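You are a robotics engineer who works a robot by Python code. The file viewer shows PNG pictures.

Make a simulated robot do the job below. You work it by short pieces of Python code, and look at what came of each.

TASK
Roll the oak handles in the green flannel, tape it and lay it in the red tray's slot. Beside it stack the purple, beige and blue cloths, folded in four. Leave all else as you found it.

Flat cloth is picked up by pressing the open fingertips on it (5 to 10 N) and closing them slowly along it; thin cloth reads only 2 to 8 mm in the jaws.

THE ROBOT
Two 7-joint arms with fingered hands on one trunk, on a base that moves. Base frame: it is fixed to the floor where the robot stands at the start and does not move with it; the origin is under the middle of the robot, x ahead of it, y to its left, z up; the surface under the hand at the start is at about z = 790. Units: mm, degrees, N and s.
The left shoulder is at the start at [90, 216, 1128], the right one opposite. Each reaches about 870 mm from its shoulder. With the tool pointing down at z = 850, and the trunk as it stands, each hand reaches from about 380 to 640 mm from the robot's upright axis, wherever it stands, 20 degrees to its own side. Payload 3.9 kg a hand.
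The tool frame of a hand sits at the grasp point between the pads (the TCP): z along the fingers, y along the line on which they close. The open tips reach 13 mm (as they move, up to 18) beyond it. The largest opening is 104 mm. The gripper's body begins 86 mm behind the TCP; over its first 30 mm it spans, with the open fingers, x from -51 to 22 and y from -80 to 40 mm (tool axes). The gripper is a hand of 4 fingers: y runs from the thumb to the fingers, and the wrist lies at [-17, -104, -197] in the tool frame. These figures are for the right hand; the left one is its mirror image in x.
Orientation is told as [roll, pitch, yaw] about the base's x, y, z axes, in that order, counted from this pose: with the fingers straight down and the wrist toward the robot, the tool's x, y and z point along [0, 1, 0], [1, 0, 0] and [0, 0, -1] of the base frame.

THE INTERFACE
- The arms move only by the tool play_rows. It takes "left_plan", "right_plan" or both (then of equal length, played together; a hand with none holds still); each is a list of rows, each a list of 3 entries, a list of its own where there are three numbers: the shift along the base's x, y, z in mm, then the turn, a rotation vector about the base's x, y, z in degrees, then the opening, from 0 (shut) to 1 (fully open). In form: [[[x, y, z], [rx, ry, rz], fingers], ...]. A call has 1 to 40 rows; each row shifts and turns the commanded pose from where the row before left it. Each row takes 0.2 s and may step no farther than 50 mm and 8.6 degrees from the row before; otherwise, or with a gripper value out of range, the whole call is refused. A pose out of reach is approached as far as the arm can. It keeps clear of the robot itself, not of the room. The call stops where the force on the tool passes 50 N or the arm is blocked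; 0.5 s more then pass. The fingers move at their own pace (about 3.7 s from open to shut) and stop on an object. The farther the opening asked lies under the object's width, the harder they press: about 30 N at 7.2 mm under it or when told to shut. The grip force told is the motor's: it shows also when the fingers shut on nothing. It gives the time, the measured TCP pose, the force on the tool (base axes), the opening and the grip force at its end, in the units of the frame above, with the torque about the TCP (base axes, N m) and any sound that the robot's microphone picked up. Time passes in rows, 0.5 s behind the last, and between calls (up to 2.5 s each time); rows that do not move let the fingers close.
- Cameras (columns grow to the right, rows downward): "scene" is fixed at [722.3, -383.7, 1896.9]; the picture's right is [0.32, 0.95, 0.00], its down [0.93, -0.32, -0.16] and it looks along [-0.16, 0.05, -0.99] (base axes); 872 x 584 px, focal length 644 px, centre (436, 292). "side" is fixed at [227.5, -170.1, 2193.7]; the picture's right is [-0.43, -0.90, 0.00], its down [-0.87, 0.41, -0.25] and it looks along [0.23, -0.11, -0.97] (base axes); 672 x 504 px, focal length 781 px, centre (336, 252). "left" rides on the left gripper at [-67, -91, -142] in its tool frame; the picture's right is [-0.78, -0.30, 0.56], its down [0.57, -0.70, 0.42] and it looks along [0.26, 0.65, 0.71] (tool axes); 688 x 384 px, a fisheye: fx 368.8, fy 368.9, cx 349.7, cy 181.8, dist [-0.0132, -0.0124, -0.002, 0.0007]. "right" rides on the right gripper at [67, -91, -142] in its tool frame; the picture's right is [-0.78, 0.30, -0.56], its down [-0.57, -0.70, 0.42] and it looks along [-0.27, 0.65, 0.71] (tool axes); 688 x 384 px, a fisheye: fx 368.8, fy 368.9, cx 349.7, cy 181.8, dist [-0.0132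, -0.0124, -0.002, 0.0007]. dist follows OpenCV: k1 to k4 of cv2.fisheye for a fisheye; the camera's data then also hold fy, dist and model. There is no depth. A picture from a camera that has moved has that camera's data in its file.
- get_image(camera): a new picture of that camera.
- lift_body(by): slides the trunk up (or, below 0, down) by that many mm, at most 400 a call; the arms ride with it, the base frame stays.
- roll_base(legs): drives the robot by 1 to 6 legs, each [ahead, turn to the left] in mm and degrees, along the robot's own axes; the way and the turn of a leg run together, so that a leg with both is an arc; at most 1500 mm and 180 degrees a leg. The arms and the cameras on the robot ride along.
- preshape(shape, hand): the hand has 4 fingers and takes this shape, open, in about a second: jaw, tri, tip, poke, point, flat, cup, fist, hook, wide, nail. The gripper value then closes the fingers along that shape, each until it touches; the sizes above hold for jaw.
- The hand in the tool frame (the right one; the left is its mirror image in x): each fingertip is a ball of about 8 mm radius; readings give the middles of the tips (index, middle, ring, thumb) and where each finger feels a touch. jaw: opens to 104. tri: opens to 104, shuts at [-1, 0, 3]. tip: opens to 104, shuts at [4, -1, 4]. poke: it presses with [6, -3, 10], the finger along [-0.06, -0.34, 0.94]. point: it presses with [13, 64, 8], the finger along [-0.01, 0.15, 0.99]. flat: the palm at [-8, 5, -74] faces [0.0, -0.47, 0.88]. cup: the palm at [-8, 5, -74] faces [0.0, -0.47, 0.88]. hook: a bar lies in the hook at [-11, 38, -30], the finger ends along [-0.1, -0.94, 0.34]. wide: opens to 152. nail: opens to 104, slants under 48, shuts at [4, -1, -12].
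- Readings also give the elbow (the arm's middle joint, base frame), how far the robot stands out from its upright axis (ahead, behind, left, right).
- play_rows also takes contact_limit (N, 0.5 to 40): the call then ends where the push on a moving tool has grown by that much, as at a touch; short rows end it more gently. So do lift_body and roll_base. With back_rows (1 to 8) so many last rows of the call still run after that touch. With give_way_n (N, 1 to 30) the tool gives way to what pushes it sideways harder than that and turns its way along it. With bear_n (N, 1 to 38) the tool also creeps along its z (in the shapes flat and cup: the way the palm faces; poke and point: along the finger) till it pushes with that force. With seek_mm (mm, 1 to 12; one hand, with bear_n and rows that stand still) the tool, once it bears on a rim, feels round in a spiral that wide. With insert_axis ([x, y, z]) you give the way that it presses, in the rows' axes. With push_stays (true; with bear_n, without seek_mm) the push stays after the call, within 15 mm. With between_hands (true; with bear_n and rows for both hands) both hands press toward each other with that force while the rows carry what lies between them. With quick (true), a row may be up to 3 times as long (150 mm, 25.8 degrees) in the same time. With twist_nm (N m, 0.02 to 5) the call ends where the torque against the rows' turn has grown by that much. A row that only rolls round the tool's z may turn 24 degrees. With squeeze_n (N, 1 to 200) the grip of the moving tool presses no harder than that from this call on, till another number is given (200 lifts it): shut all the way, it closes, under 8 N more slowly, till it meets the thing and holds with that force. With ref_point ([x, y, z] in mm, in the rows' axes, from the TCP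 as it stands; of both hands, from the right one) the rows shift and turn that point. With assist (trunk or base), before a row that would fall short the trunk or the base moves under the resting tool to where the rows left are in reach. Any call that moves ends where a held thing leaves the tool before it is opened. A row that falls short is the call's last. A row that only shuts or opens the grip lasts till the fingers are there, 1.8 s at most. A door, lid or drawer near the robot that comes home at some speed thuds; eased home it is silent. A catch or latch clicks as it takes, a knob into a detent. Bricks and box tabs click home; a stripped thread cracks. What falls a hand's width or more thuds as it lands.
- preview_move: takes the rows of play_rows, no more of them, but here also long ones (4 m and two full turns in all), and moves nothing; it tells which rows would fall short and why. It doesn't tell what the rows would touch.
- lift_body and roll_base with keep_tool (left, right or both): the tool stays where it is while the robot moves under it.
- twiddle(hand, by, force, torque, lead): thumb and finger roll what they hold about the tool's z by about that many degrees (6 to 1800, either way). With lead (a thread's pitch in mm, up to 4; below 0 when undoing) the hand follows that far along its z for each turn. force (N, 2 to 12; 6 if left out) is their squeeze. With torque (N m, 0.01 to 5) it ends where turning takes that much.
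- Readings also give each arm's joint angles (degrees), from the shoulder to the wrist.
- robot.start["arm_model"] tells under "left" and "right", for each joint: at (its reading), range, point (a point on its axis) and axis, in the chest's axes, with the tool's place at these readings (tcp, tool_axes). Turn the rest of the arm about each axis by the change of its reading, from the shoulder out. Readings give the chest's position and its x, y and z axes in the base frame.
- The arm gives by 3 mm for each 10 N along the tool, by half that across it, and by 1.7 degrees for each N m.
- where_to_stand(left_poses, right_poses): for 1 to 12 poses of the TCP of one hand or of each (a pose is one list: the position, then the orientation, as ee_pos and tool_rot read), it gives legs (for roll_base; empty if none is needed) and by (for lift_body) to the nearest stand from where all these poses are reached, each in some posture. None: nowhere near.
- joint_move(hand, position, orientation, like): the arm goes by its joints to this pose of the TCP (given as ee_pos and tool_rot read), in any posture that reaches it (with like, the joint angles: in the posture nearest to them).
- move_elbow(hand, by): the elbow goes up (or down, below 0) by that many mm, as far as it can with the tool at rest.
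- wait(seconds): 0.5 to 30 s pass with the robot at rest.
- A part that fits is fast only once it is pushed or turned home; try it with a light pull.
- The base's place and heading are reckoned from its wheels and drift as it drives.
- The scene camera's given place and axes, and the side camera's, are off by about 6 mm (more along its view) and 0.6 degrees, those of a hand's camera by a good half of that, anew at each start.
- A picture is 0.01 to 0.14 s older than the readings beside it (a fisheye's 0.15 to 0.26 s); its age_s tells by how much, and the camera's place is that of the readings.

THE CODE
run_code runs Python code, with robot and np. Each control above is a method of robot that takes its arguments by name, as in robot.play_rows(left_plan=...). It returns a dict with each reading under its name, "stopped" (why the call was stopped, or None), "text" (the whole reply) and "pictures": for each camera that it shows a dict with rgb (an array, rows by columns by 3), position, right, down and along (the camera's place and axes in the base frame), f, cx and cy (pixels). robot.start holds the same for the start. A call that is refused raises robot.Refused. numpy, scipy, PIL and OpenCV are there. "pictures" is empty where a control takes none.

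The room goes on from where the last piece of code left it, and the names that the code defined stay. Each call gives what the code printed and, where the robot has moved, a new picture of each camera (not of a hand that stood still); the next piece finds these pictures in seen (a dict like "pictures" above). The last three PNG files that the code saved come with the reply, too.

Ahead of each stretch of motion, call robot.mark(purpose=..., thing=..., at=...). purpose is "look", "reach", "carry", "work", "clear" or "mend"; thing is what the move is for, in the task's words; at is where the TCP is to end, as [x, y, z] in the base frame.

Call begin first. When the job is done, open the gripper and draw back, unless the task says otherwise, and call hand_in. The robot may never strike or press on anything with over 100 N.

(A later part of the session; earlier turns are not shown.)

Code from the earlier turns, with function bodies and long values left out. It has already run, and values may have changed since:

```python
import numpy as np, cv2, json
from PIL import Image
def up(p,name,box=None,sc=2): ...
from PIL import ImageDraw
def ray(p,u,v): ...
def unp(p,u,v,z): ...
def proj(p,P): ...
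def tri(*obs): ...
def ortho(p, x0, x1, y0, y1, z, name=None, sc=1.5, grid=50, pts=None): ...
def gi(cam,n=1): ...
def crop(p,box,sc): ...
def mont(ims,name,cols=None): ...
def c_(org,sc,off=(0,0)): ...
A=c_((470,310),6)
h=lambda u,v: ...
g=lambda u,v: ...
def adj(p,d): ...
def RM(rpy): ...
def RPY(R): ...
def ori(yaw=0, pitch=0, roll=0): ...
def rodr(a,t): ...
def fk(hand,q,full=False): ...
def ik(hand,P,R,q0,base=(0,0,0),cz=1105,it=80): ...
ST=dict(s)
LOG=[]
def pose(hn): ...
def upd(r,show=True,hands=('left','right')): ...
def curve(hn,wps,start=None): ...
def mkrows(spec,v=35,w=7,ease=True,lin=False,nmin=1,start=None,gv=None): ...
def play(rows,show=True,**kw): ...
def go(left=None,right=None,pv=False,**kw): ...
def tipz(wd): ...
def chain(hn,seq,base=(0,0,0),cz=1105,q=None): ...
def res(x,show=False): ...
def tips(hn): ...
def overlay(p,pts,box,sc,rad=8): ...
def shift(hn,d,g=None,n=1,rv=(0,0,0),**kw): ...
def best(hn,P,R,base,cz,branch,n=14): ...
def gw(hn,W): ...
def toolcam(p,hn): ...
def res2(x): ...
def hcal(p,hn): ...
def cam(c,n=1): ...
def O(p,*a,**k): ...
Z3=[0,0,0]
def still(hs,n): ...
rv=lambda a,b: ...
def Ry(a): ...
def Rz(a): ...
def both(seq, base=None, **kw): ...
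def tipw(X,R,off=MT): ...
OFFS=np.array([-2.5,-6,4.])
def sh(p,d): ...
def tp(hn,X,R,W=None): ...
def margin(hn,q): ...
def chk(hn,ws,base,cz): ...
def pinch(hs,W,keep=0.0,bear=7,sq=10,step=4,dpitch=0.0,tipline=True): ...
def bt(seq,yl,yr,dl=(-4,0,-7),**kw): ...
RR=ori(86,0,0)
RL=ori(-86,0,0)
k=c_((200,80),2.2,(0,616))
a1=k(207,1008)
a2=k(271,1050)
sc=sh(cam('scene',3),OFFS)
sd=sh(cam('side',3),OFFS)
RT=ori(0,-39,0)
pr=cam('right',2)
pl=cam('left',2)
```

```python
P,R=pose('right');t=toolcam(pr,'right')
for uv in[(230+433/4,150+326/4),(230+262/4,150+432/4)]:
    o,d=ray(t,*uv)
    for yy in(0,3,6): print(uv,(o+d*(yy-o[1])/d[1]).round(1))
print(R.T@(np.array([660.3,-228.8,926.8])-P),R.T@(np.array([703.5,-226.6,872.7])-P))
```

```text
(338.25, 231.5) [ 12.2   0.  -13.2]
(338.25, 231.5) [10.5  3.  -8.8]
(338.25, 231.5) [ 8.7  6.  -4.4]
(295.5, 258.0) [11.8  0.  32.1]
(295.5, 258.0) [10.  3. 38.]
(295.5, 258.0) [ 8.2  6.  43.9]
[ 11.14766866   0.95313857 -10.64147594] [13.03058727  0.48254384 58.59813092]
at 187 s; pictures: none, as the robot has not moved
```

```python
play({'right_plan':[[Z3,Z3,0.0]]},squeeze_n=15)
robot.mark(purpose='carry',thing='tape',at=[545,-28,868])
r=shift('right',[9,0,30],n=8,contact_limit=10)
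pr=cam('right',2);pl=cam('left',2);sc=cam('scene',2)
mont([crop(pr,(200,150,430,384),3),crop(pl,(200,0,340,140),5),crop(sc,(470,290,570,440),4)],'a.png',3)
```

```text
t 189.0 stopped: None base [16.9, -0.8, -0.0] chest z 1183.5
  right [666.2, -240.0, 918.3] [0.2, -39.0, 0.1] F [0.0, 0.5, -0.7] w 0.0 gf 9.1 elb [147.2, -394.0, 956.1] q [7, 39, -25, 106, -22, -36, 63]
   | left_mean force: [-0.21, -0.16, -0.4]
   | right_mean force: [-0.02, 0.41, -0.78]
   | right joints allow a turn about the tool's z of: [100.0, -330.0]
t 191.1 stopped: None base [16.9, -0.8, -0.0] chest z 1183.7
  right [674.8, -239.5, 948.5] [0.2, -39.0, 0.1] F [0.0, 0.5, -0.8] w 0.0 gf 2.3 elb [164.1, -405.9, 969.9] q [10, 42, -26, 109, -17, -39, 62]
   | right joints allow a turn about the tool's z of: [180.0, -340.0]
at 191 s; pictures: scene, right, side, a.png
```

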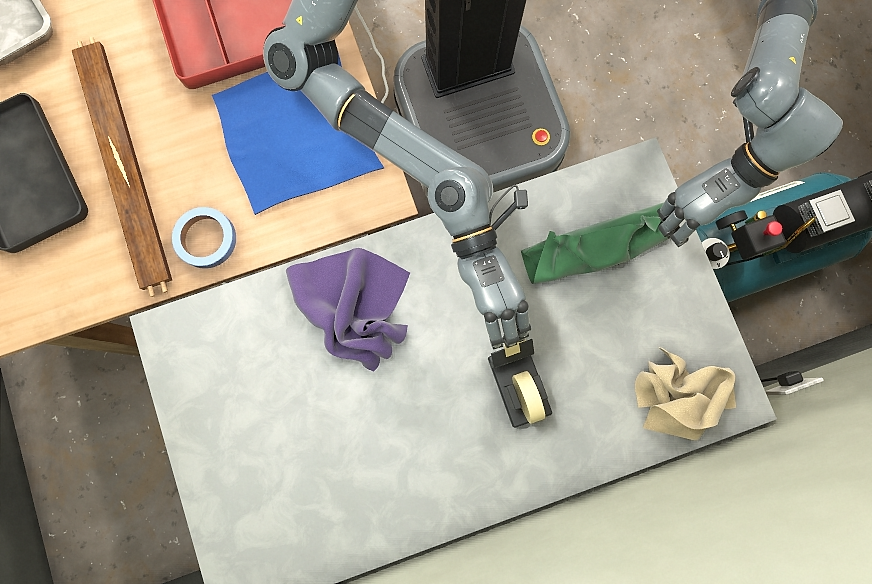

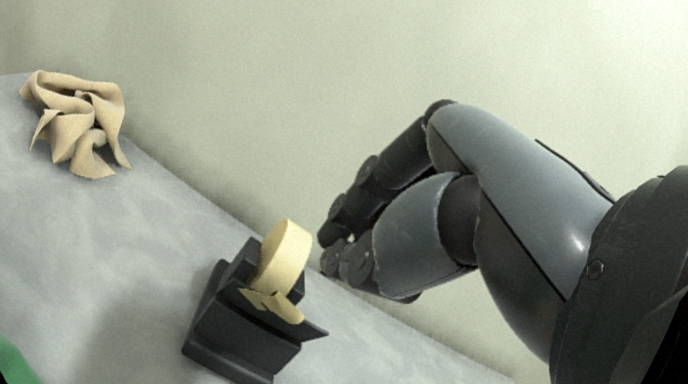

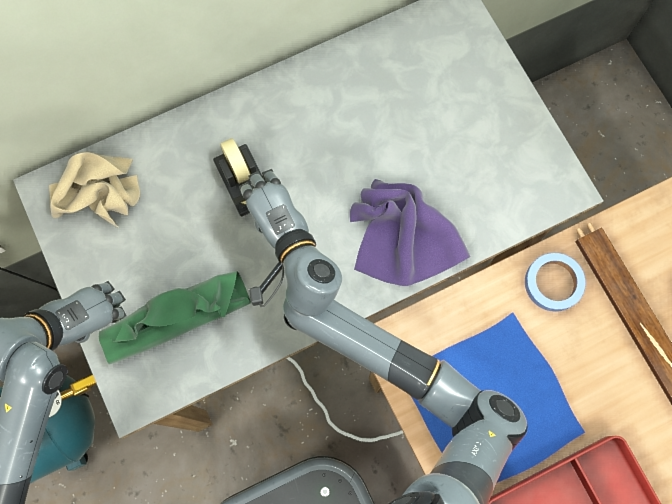

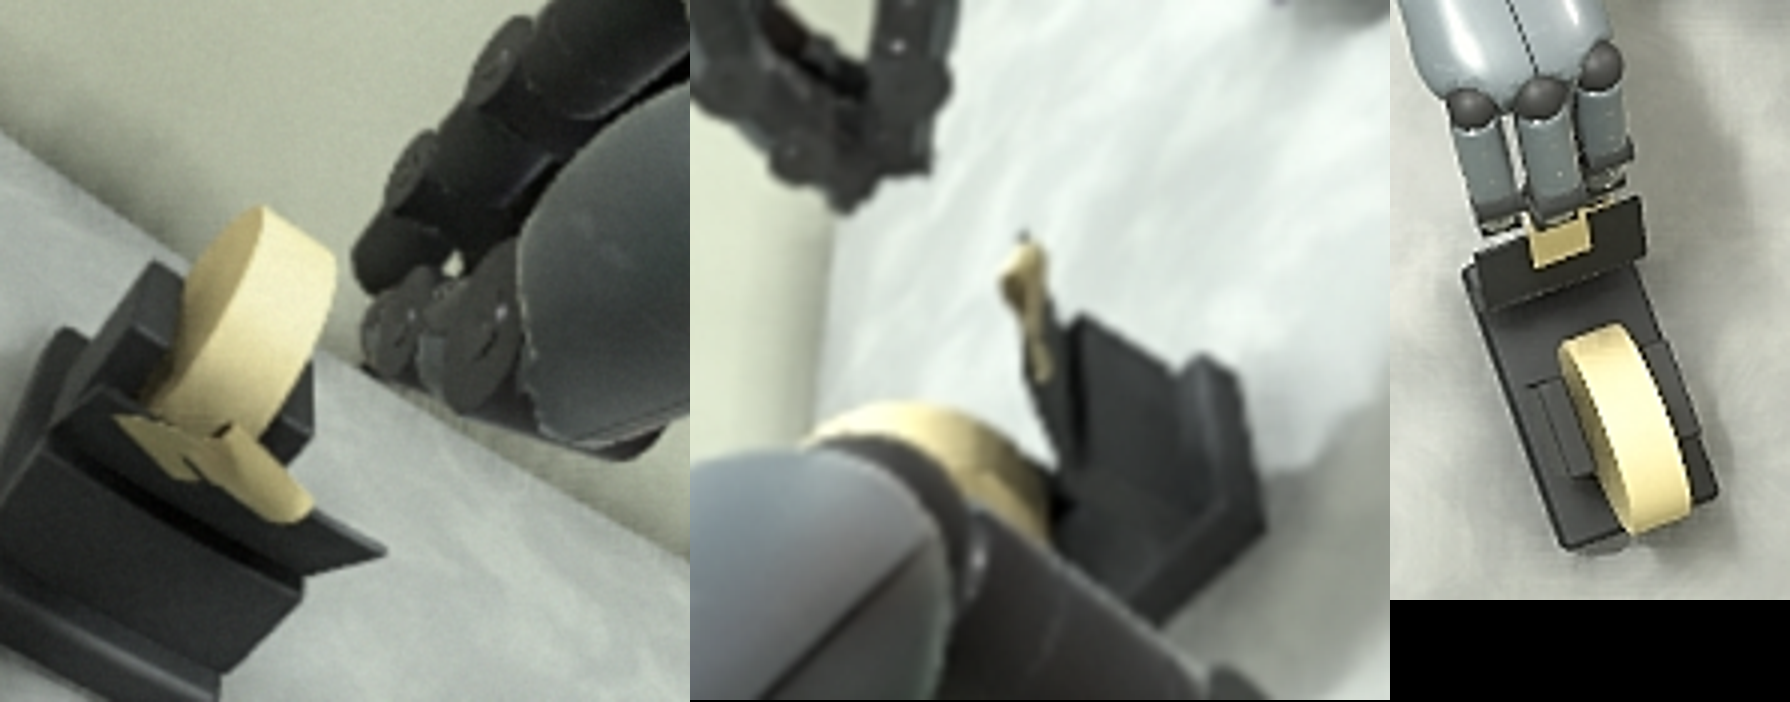

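```python
pr=cam('right',6);pl=cam('left',6);sd=cam('side',4)
def gam(I,g=0.6): return Image.fromarray((255*(np.array(I)/255.)**g).astype(np.uint8))
mont([gam(crop(pr,(215,255,335,350),8)),gam(crop(pl,(245,35,300,100),11))],'a.png',2)
for L in LOG[-3:]: print(L['text'][:1500]);print('--')
```

```text
time: 187.3
left_ee_pos: [588.1, 79.8, 924.1]
left_tool_rot: [10.2, 0.1, -80.2]
left_force: [-0.2, -0.1, -0.4]
left_moment: [-0.04, -0.05, 0.01]
left_grip_width: 15.0
left_gripper_force: 0.1
left_shape: jaw
left_fingertips: [[-8.2, 15.1, 4.4], [10.8, 14.7, 2.3], [31.4, 15.0, -0.7], [-1.0, -16.5, 3.5]]
left_joint angles: [33.0, 34.3, -26.1, 108.8, 63.2, -80.3, -34.7]
left_elbow: [273.0, 356.0, 997.8]
right_ee_pos: [666.3, -239.9, 917.9]
right_tool_rot: [0.2, -39.0, 0.1]
right_force: [-0.1, 0.4, -0.8]
right_moment: [-0.01, -0.12, -0.06]
right_grip_width: 24.8
right_gripper_force: 0.0
right_shape: jaw
right_fingertips: [[9.2, 19.5, 3.3], [-11.1, 18.8, 3.9], [-31.4, 19.4, 0.2], [0.3, -19.6, 2.6]]
right_joint angles: [6.7, 38.9, -25.2, 106.3, -22.2, -35.5, 63.4]
right_elbow: [147.2, -394.0, 956.1]
right joints allow a turn about the tool's z of: [100.0, -330.0]
trunk travel left (down, up): [-637.0, 303.0]
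robot x, y, heading: [16.9, -0.8, -0.0]
stands out: [680.0, 240.0, 430.0, 470.0]
chest position: [17.1, -0.1, 1183.5]
chest axes: [[1.0, -0.0007, -0.0002], [0.0007, 1.0, 0.0], [0.0002, 0.0, 1.0]]
--
time: 189.0
left_ee_pos: [588.1, 79.8, 924.1]
left_tool_rot: [10.2, 0.1, -80.2]
left_force: [-0.2, -0.1, -0.3]
left_mean force: [-0.21, -0.16, -0.4]
left_moment: [-0.04, -0.05, 0.0]
left_grip_width: 15.0
left_gripper_force: 0.0
left_shape: jaw
left_fingertips: [[-8.2, 15.1, 4.4], [10.8, 14.7, 2.3], [31.4, 15.0, -0.7], [-1.0, -16.5, 3.5]]
left_joint angles: [33.0, 34.3, -26.1, 108.8, 63.2, -80.3, -34.7]
left_elbow: [273.0, 356.0, 997.8]
right_ee_pos: [666.2, -240.0, 918.3]
right_tool_rot: [0.2, -39.0, 0.1]
right_force: [0.0, 0.5, -0.7]
right_mean force: [-0.02, 0.41, -0.78]
right_moment: [-0.01, -0.11, -0.06]
right_grip_width: 0.0
right_gripper_force: 9.1
right_shape: jaw
right_fingertips: [[7.3, 7.2, 4.4], [-10.9, 3.9, 4.3], [-30.2, 3.9, 0.2], [0.2, -5.6, 3.0]]
right_joint angles: [6.7, 39.0, -25.2, 106.3, -22.2, -35.6, 63.4]
right_elbow: [147.2, -394.0, 956.1]
right joints allow a turn about the tool's z of: [100.0, -330.0]
trunk travel left (down, up): [-637.0, 303.0]
robot x, y, heading: [16.9, -0.8, -0.0]
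stands out: [670.0, 240.0, 430.0, 470.0]
chest position: [17.0, -0.1, 1183.5]
chest axes: [[1.0, -0.0007, -0.0002], [0.0007, 1.0, 0.0], [0.0002, 0.0, 1.0]]
--
time: 191.1
left_ee_pos: [588.0, 79.8, 924.2]
left_tool_rot: [10.2, 0.1, -80.2]
left_force: [-0.2, -0.2, -0.4]
left_moment: [-0.04, -0.05, 0.01]
left_grip_width: 15.0
left_gripper_force: 0.1
left_shape: jaw
left_fingertips: [[-8.2, 15.1, 4.4], [10.8, 14.7, 2.3], [31.4, 15.0, -0.7], [-1.0, -16.5, 3.5]]
left_joint angles: [33.0, 34.3, -26.2, 108.8, 63.2, -80.2, -34.8]
left_elbow: [273.0, 356.0, 997.8]
right_ee_pos: [674.8, -239.5, 948.5]
right_tool_rot: [0.2, -39.0, 0.1]
right_force: [0.0, 0.5, -0.8]
right_moment: [-0.01, -0.09, -0.07]
right_grip_width: 0.0
right_gripper_force: 2.3
right_shape: jaw
right_fingertips: [[7.3, 7.2, 4.4], [-10.9, 3.9, 4.3], [-30.2, 3.9, 0.2], [-0.8, -4.3, 3.1]]
right_joint angles: [10.2, 42.3, -25.9, 108.6, -16.9, -39.3, 62.3]
right_elbow: [164.1, -405.9, 969.9]
right joints allow a turn about the tool's z of: [180.0, -340.0]
trunk travel left (down, up): [-637.0, 303.0]
robot x, y, heading: [16.9, -0.8, -0.0]
stands out: [680.0, 240.0, 430.0, 480.0]
chest position: [16.9, -0.2, 1183.7]
chest axes: [[1.0, -0.0007, -0.0001], [0.0007, 1.0, 0.0001], [0.0001, -0.0001, 1.0]]
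--
at 191 s; pictures: a.png
```

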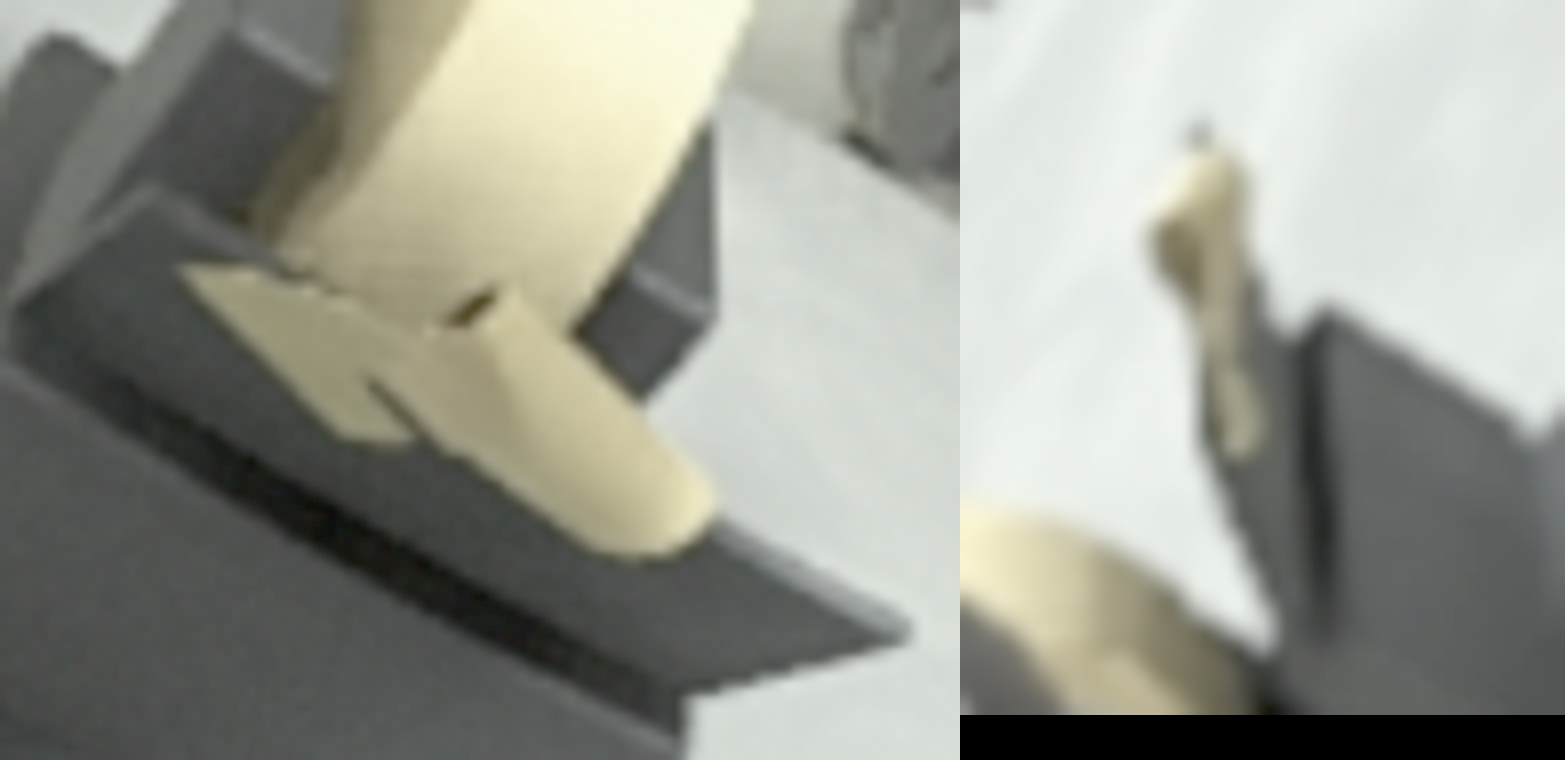

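```python
robot.mark(purpose='mend',thing='tape',at=[615,-240,915])
pr1=pr
go(right=[([630,-240,955],ori(0,-42,0),gw('right',20)),([612,-245,912],ori(0,-50,0),gw('right',30))],v=15,show=True)
pr=cam('right',6);pl=cam('left',6);sd=sh(cam('side',6),OFFS);sc=sh(cam('scene',6),OFFS)
def planeview(p,o,e1,e2,r1,r2,sc=8):
    a=np.arange(r1[0],r1[1],1/sc);b=np.arange(r2[0],r2[1],1/sc)
    X=np.array(o)+a[None,:,None]*np.array(e1)+b[:,None,None]*np.array(e2)
    uv=proj(p,X).astype(np.float32);I=gam(Image.fromarray(cv2.remap(p['rgb'],uv[...,0]-.5,uv[...,1]-.5,cv2.INTER_CUBIC)));d=ImageDraw.Draw(I,'RGBA')
    for t in range(int(r1[0]),int(r1[1]),10): d.line([((t-r1[0])*sc,0),((t-r1[0])*sc,I.height)],fill=(255,0,0,70));d.text(((t-r1[0])*sc+2,2),str(t),fill=(255,0,0))
    for t in range(int(r2[0]),int(r2[1]),10): d.line([(0,(t-r2[0])*sc),(I.width,(t-r2[0])*sc)],fill=(255,0,0,70));d.text((2,(t-r2[0])*sc+2),str(t),fill=(255,0,0))
    return I
E0=[691,-239,888];DN=np.array([.63,0,-.776])
mont([planeview(p,E0,[0,-1,0],DN,(-50,50),(-30,40),8) for p in(pr1,pr,sc,sd)],'a.png',2)
```

```text
t 193.2 stopped: None base [16.9, -0.8, -0.0] chest z 1184.3
  right [611.8, -245.0, 911.6] [-0.4, -50.0, 0.0] F [0.1, 0.8, -1.1] w 29.4 gf 0.0 elb [61.1, -333.0, 917.1] q [-10, 24, -14, 108, -54, -18, 75]
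   | right joints allow a turn about the tool's z of: [40.0, -330.0]
at 193 s; pictures: scene, right, side, a.png
```

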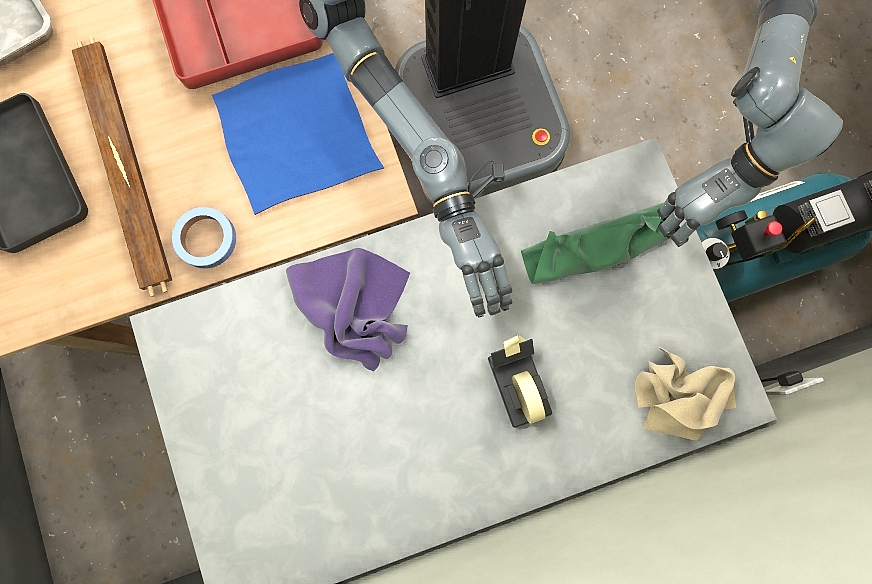

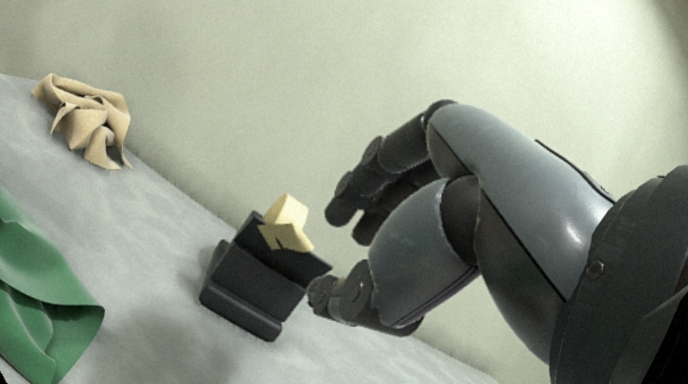

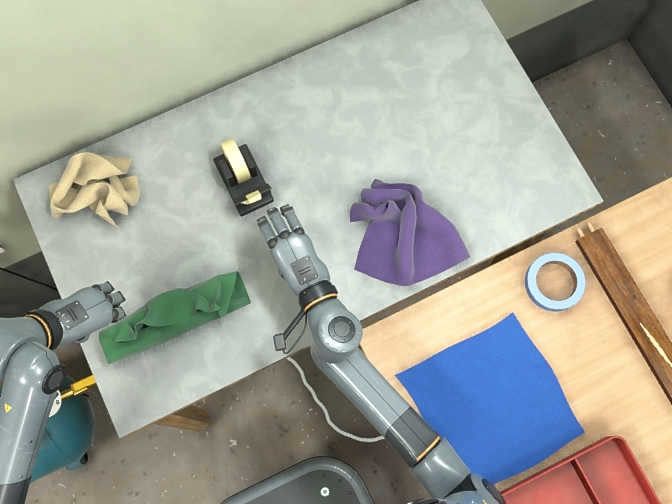

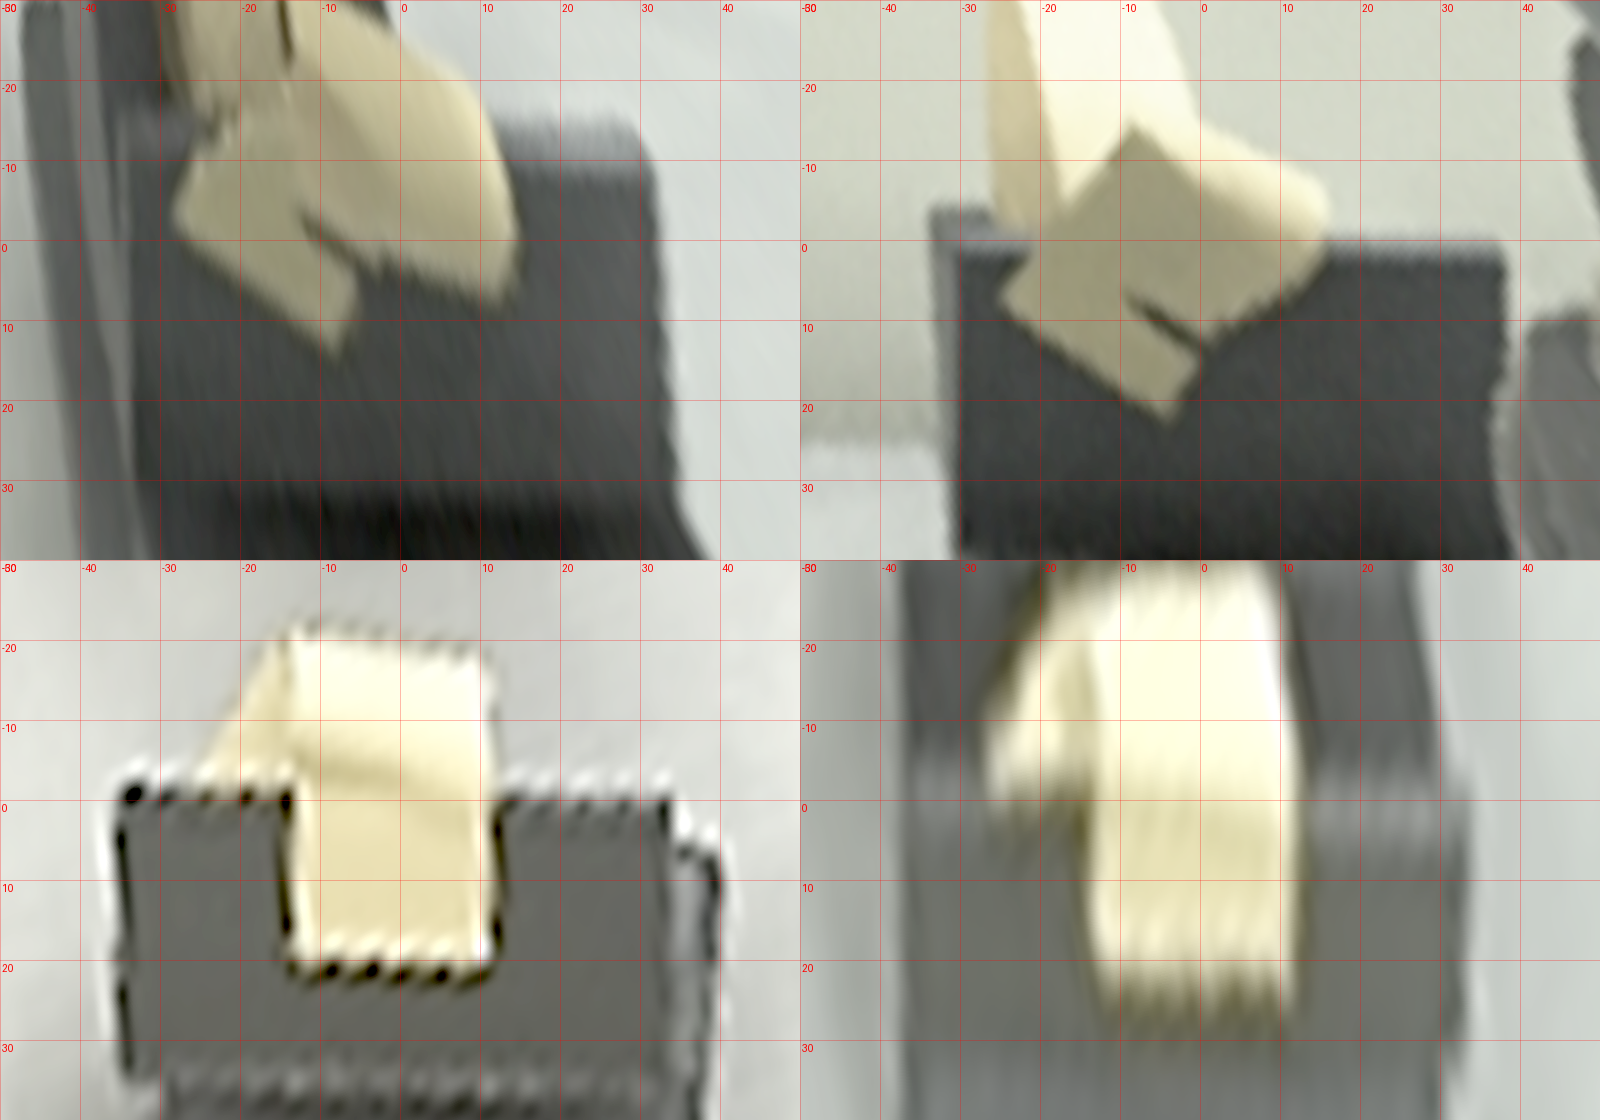

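```python
E0=np.array([691,-239,888.]);EY=np.array([0,-1.,0]);NN=np.array([.776,0,.63])
def pv(p,a,b): return (p,*proj(p,E0+a*EY+b*DN))
def pc(X): X=np.array(X)-E0;return np.round([X@EY,X@DN,X@NN],1)
for nm,ob in {'plate+y':[pv(sc,-35,0),pv(pr,-33,-3),pv(pr1,-34,-15)],'plate-y':[pv(sc,33,0),pv(pr,38,1),pv(pr1,30,-13),pv(sd,33,-1)],
 'apex+y':[pv(sc,-14,-21),pv(pr,-8.5,-14.5)],'end+y':[pv(pr,-25,7),pv(pr1,-28.5,-2)],'end-y':[pv(pr,-4,22.5),pv(pr1,-8,15)],'apex-y':[pv(sc,11,-18),pv(pr,15,-6)]}.items():
    X,e=tri(*ob);print(nm,X,pc(X),e)
mont([gam(crop(pr,(235,180,345,300),8)),gam(crop(pl,(240,30,300,100),12))],'a.png',2)
```

```text
plate+y [ 691.5 -205.9  891.6] [-33.1  -2.5   2.7] [1.4, 1.7, 1.9]
plate-y [ 690.5 -273.5  890. ] [34.5 -1.9  0.9] [1.5, 3.6, 2.8, 1.6]
apex+y [ 677.  -226.8  900.4] [-12.2 -18.4  -3.1] [2.5, 2.5]
end+y [ 703.1 -214.1  880.9] [-24.9  13.1   4.9] [0.9, 0.9]
end-y [ 711.5 -235.3  868.9] [-3.7 27.7  3.9] [1.0, 1.0]
apex-y [ 679.  -250.1  894.3] [ 11.1 -12.4  -5.3] [1.2, 1.2]
at 193 s; pictures: a.png
```

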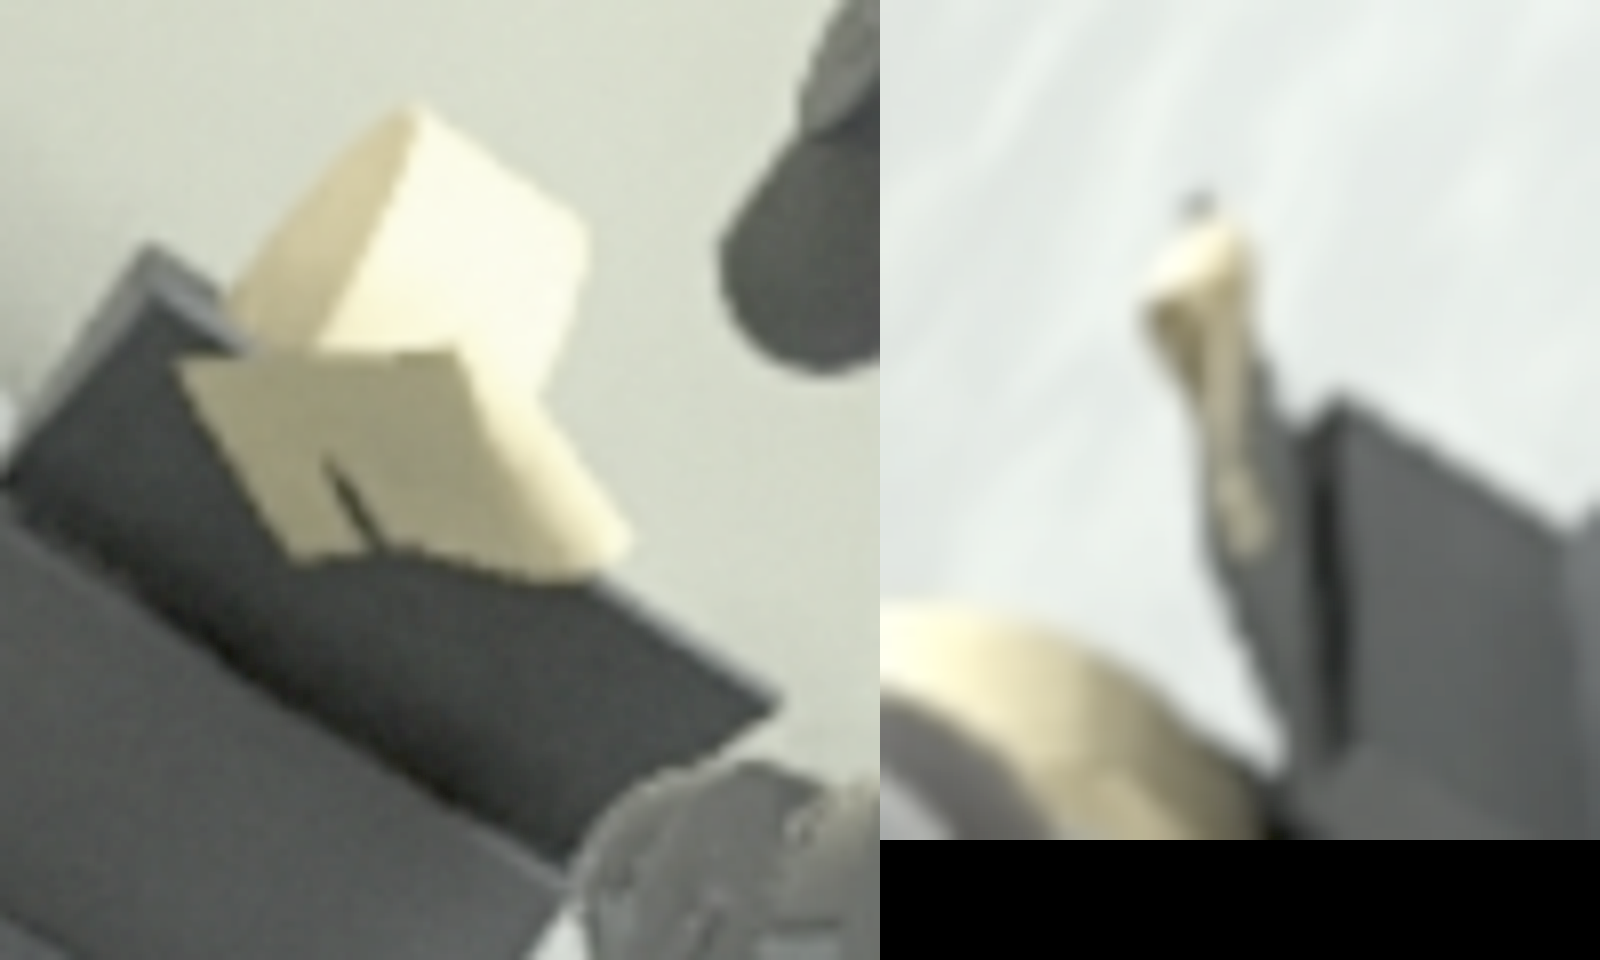

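```python
def pw(a,b,c): return E0+a*EY+b*DN+c*NN
RT=ori(0,-45,0);WT=20
def th(a,b,c,R=None,W=None):
    R=RT if R is None else R;W_=WT if W is None else W
    return (pw(a,b,c)-R@np.array([0,-(W_/2+8),3.]),R,gw('right',W_))
robot.mark(purpose='mend',thing='tape',at=th(-29,6,-8)[0].tolist())
r=go(right=[th(-29,-30,-16),th(-29,4,-15)],v=[18,7])
pr=cam('right',3);pl=cam('left',3)
mont([gam(crop(pr,(250,180,400,340),5)),gam(crop(pl,(220,10,320,110),8))],'a.png',2)
```

```text
t 195.8 stopped: None base [16.9, -0.8, -0.0] chest z 1183.3
  right [692.6, -210.2, 890.0] [0.5, -45.1, -0.3] F [0.1, 0.3, -1.1] w 20.7 gf 0.0 elb [154.2, -334.0, 922.9] q [8, 25, -22, 93, -45, -25, 73]
   | right joints allow a turn about the tool's z of: [50.0, -340.0]
at 196 s; pictures: scene, right, side, a.png
```

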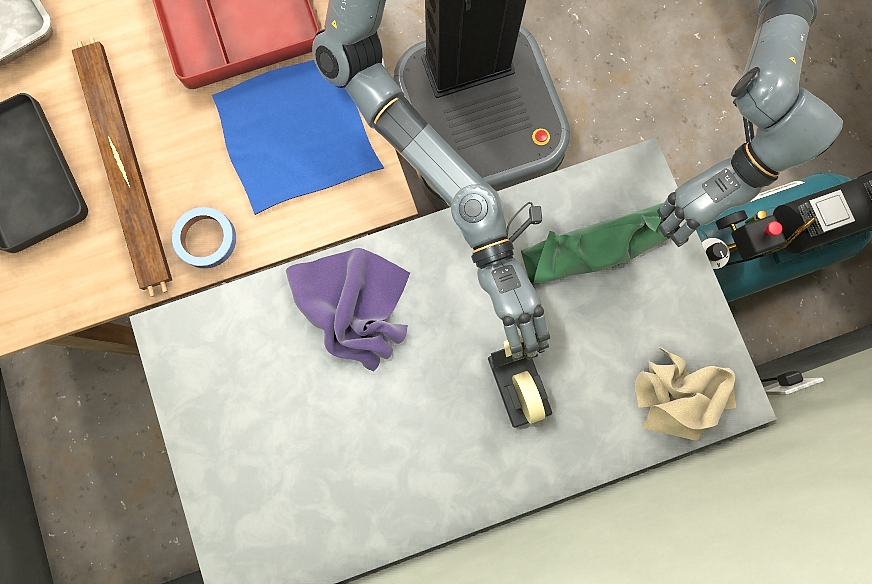

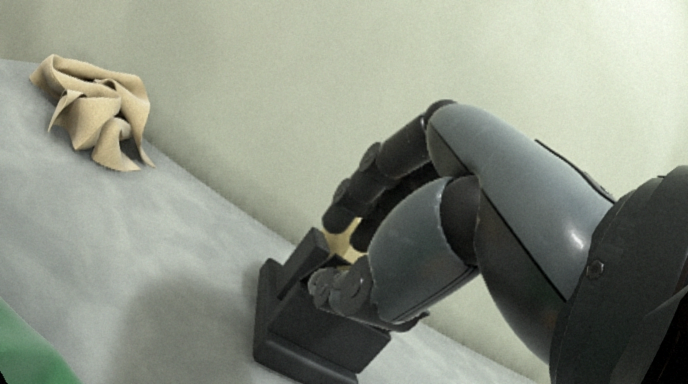

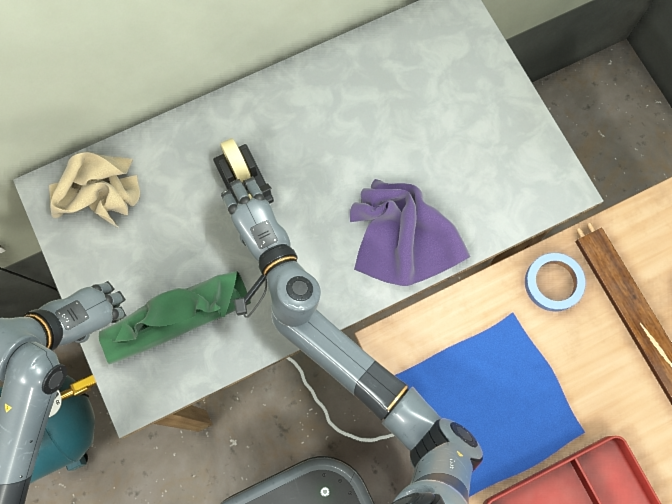

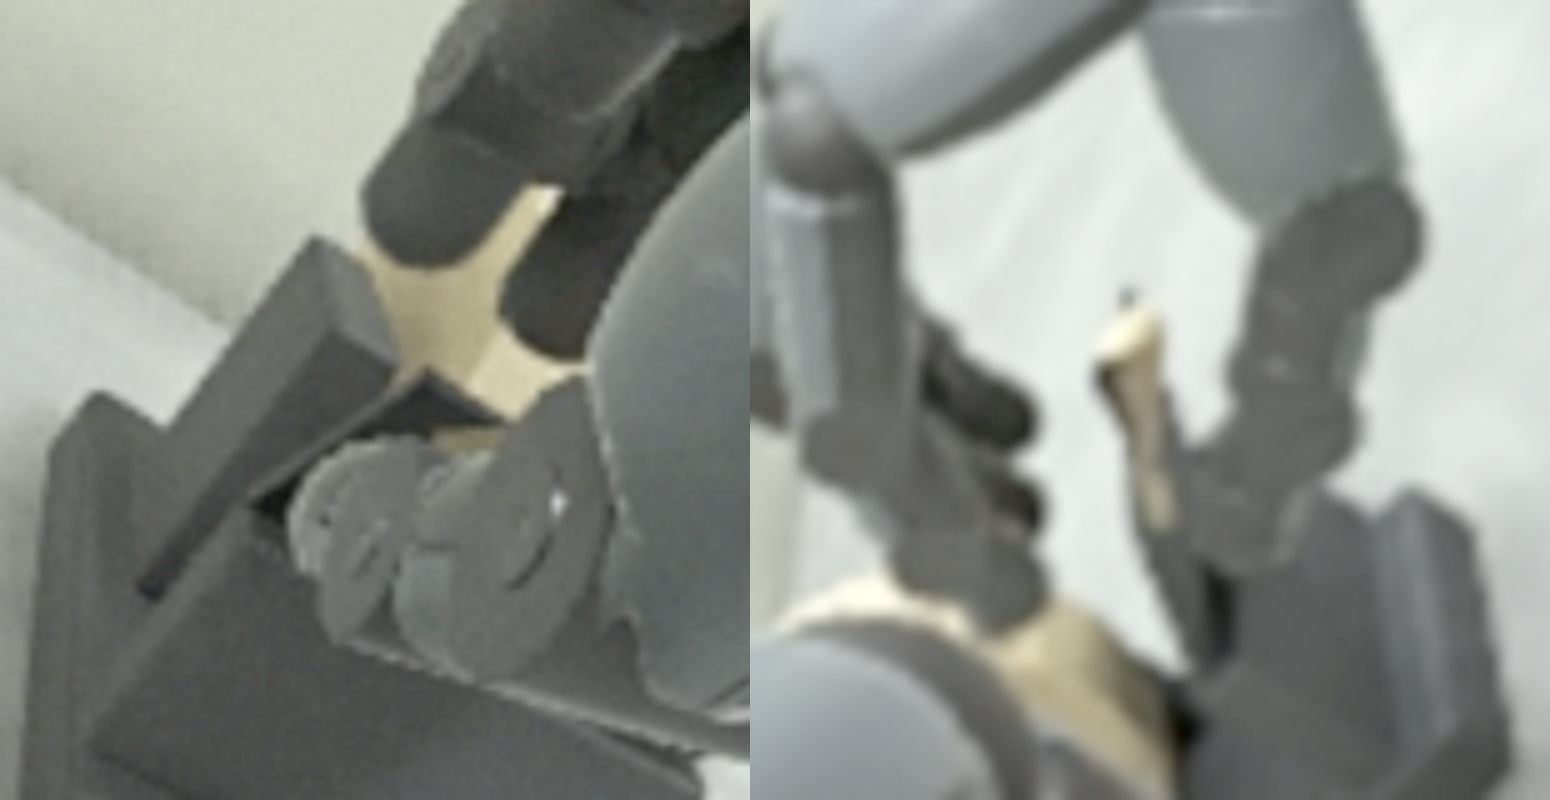

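```python
import inspect
print(ST.keys() if isinstance(ST,dict) else type(ST))
print(pose('right'), pose('left'))
pr=cam('right',3); pl=cam('left',3); ps=cam('scene',3); pd=cam('side',3)
from PIL import Image
Image.fromarray(pr['rgb'].astype(np.uint8)).resize((1376,768)).save('a.png')
Image.fromarray(ps['rgb'].astype(np.uint8)).resize((1308,876)).save('b.png')
Image.fromarray(pl['rgb'].astype(np.uint8)).resize((1376,768)).save('c.png')
```

```text
dict_keys(['stopped', 'text', 'time', 'left_ee_pos', 'left_tool_rot', 'left_force', 'left_moment', 'left_grip_width', 'left_gripper_force', 'left_shape', 'left_fingertips', 'left_joint angles', 'left_elbow', 'right_ee_pos', 'right_tool_rot', 'right_force', 'right_moment', 'right_grip_width', 'right_gripper_force', 'right_shape', 'right_fingertips', 'right_joint angles', 'right_elbow', 'trunk travel left (down, up)', 'robot x, y, heading', 'stands out', 'chest position', 'chest axes', 'pictures', 'arm_model', "left joints allow a turn about the tool's z of", "right joints allow a turn about the tool's z of", 'right_touch', 'stopped in row 3 (right hand)', 'left_mean force', 'right_mean force', 'stopped in row 9 (right hand)', 'stopped in row 5 (right hand)', 'stopped in row 6 (right hand)', 'stopped in row 7 (right hand)', 'left_touch', 'stopped in row 5 (left hand)'])
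(array([ 692.6, -210.2,  890. ]), array([[-9.45503544e-04,  7.05861895e-01,  7.08348849e-01],
       [ 9.99980581e-01, -3.69591801e-03,  5.01771533e-03],
       [ 6.15981332e-03,  7.08339838e-01, -7.05844693e-01]])) (array([588. ,  79.9, 924.3]), array([[ 0.96988673,  0.17020924,  0.17420833],
       [ 0.16721488, -0.9854064 ,  0.03183418],
       [ 0.17708447, -0.00174533, -0.98419411]]))
at 196 s; pictures: a.png, b.png, c.png
```

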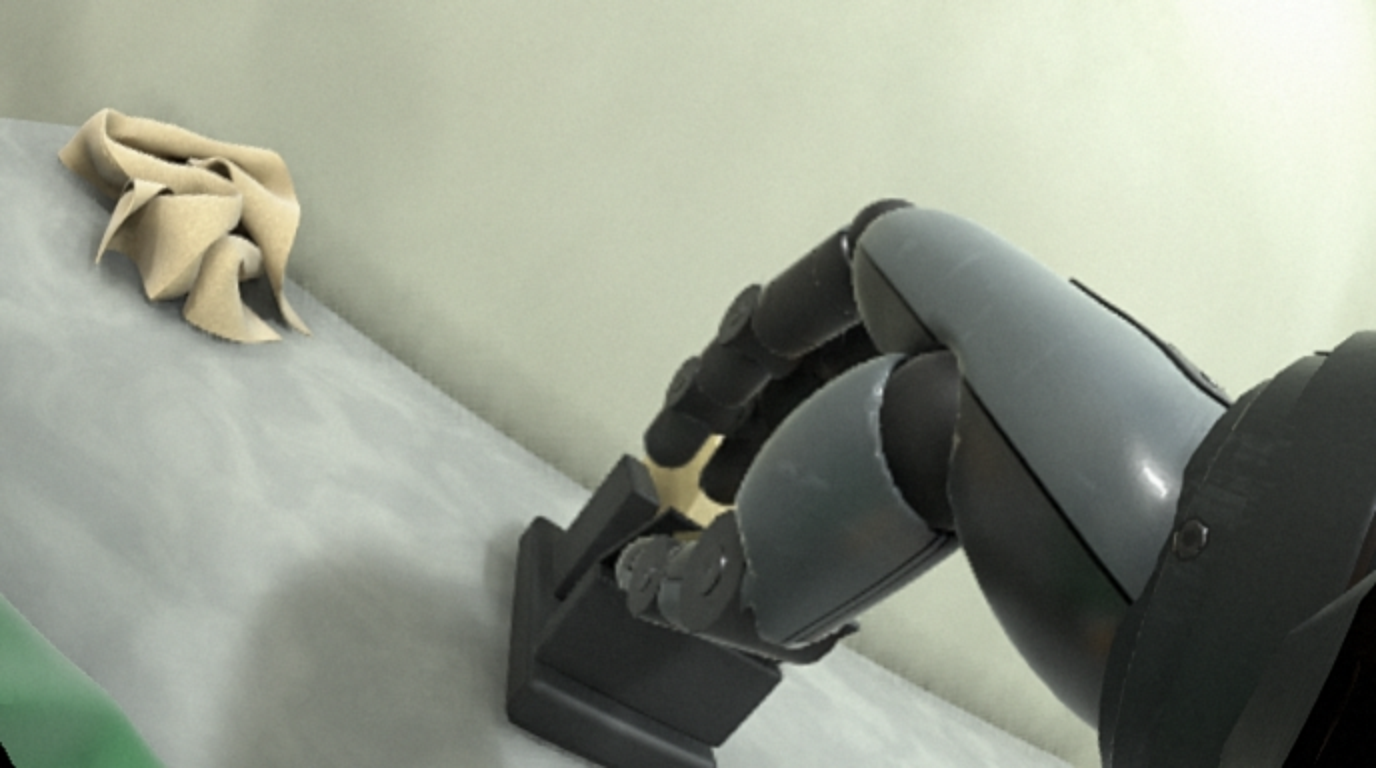

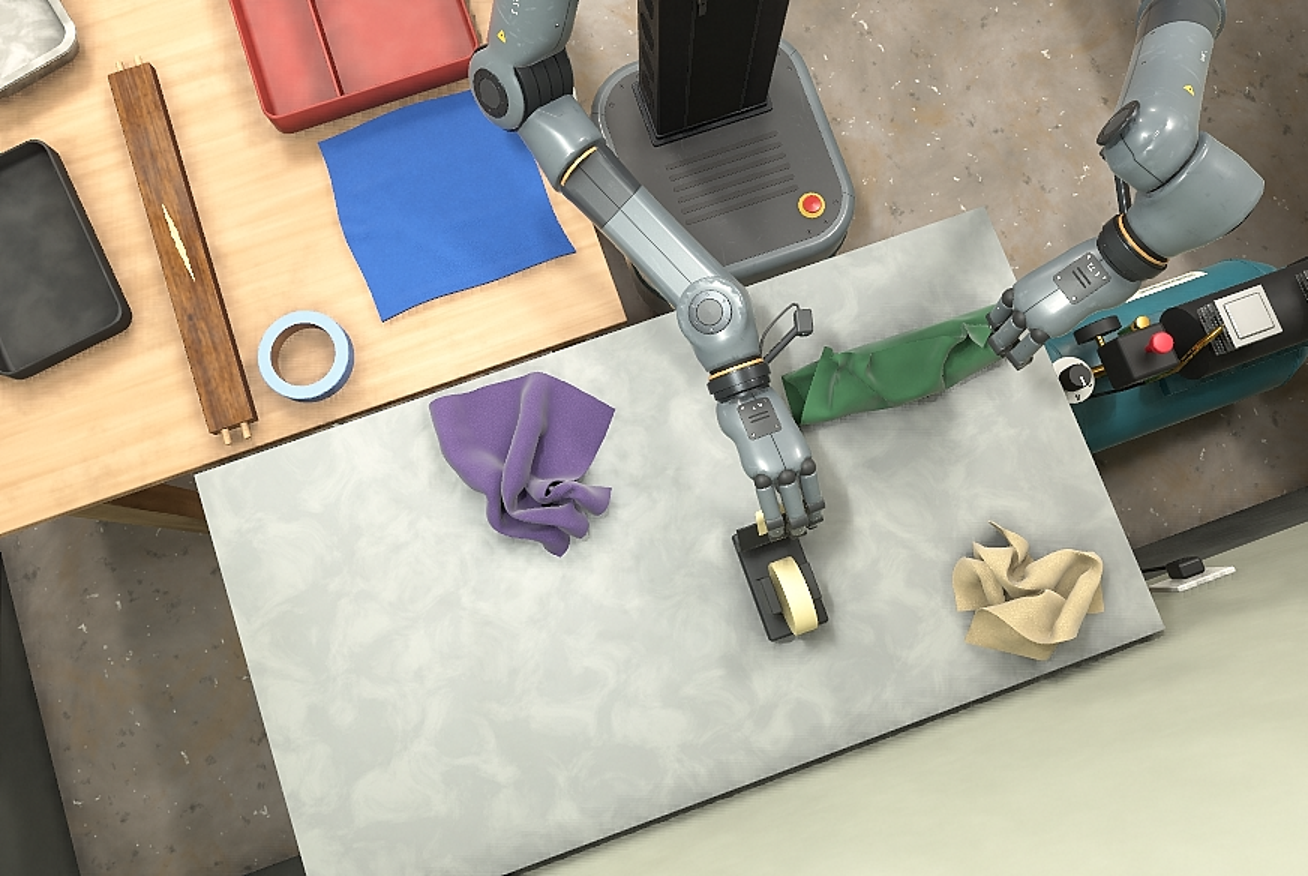

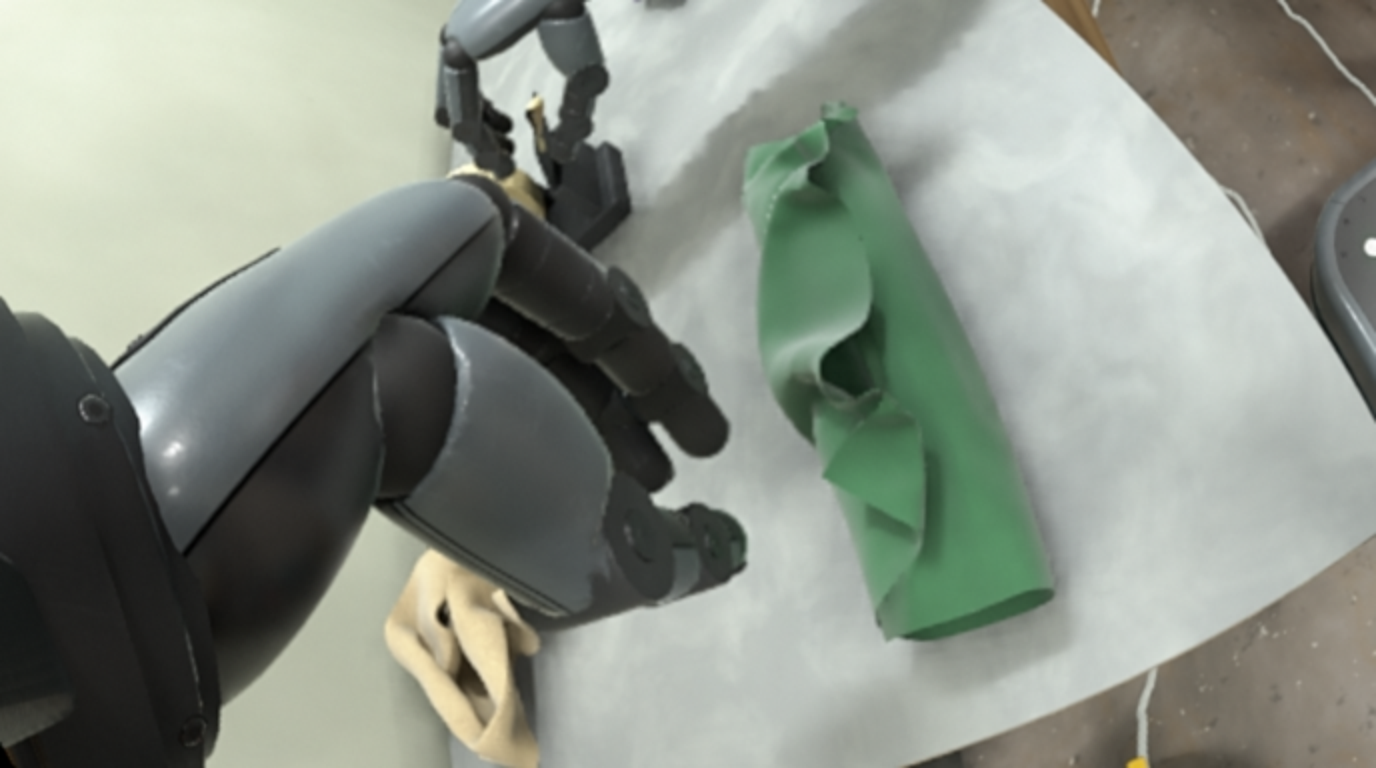

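```python
pl=cam('left',6); pr=cam('right',6); pd=cam('side',4); ps=cam('scene',4)
A=gam(crop(pl,(225,15,330,125),8)); B=gam(crop(pr,(290,205,400,315),8))
mont([A,B],'a.png')
u=proj(ps,E0); v=proj(pd,E0); print(u,v)
mont([gam(crop(ps,(int(u[0])-45,int(u[1])-45,int(u[0])+45,int(u[1])+45),9)),gam(crop(pd,(int(v[0])-40,int(v[1])-40,int(v[0])+40,int(v[1])+40),10))],'b.png')
print(pc(tips('right')[3]),[pc(t) for t in tips('right')[:3]], ST['right_force'],ST['right_elbow'])
```

```text
[507.40896362 346.26038327] [257.76080546 195.24371462]
[-29.5   3.5 -16.4] [array([-36. ,   1.6,  21.2]), array([-17.7,   1.7,  20.7]), array([ 2. , -3.4, 20.8])] [0.1, 0.3, -1.1] [154.2, -334.0, 922.9]
at 196 s; pictures: a.png, b.png
```

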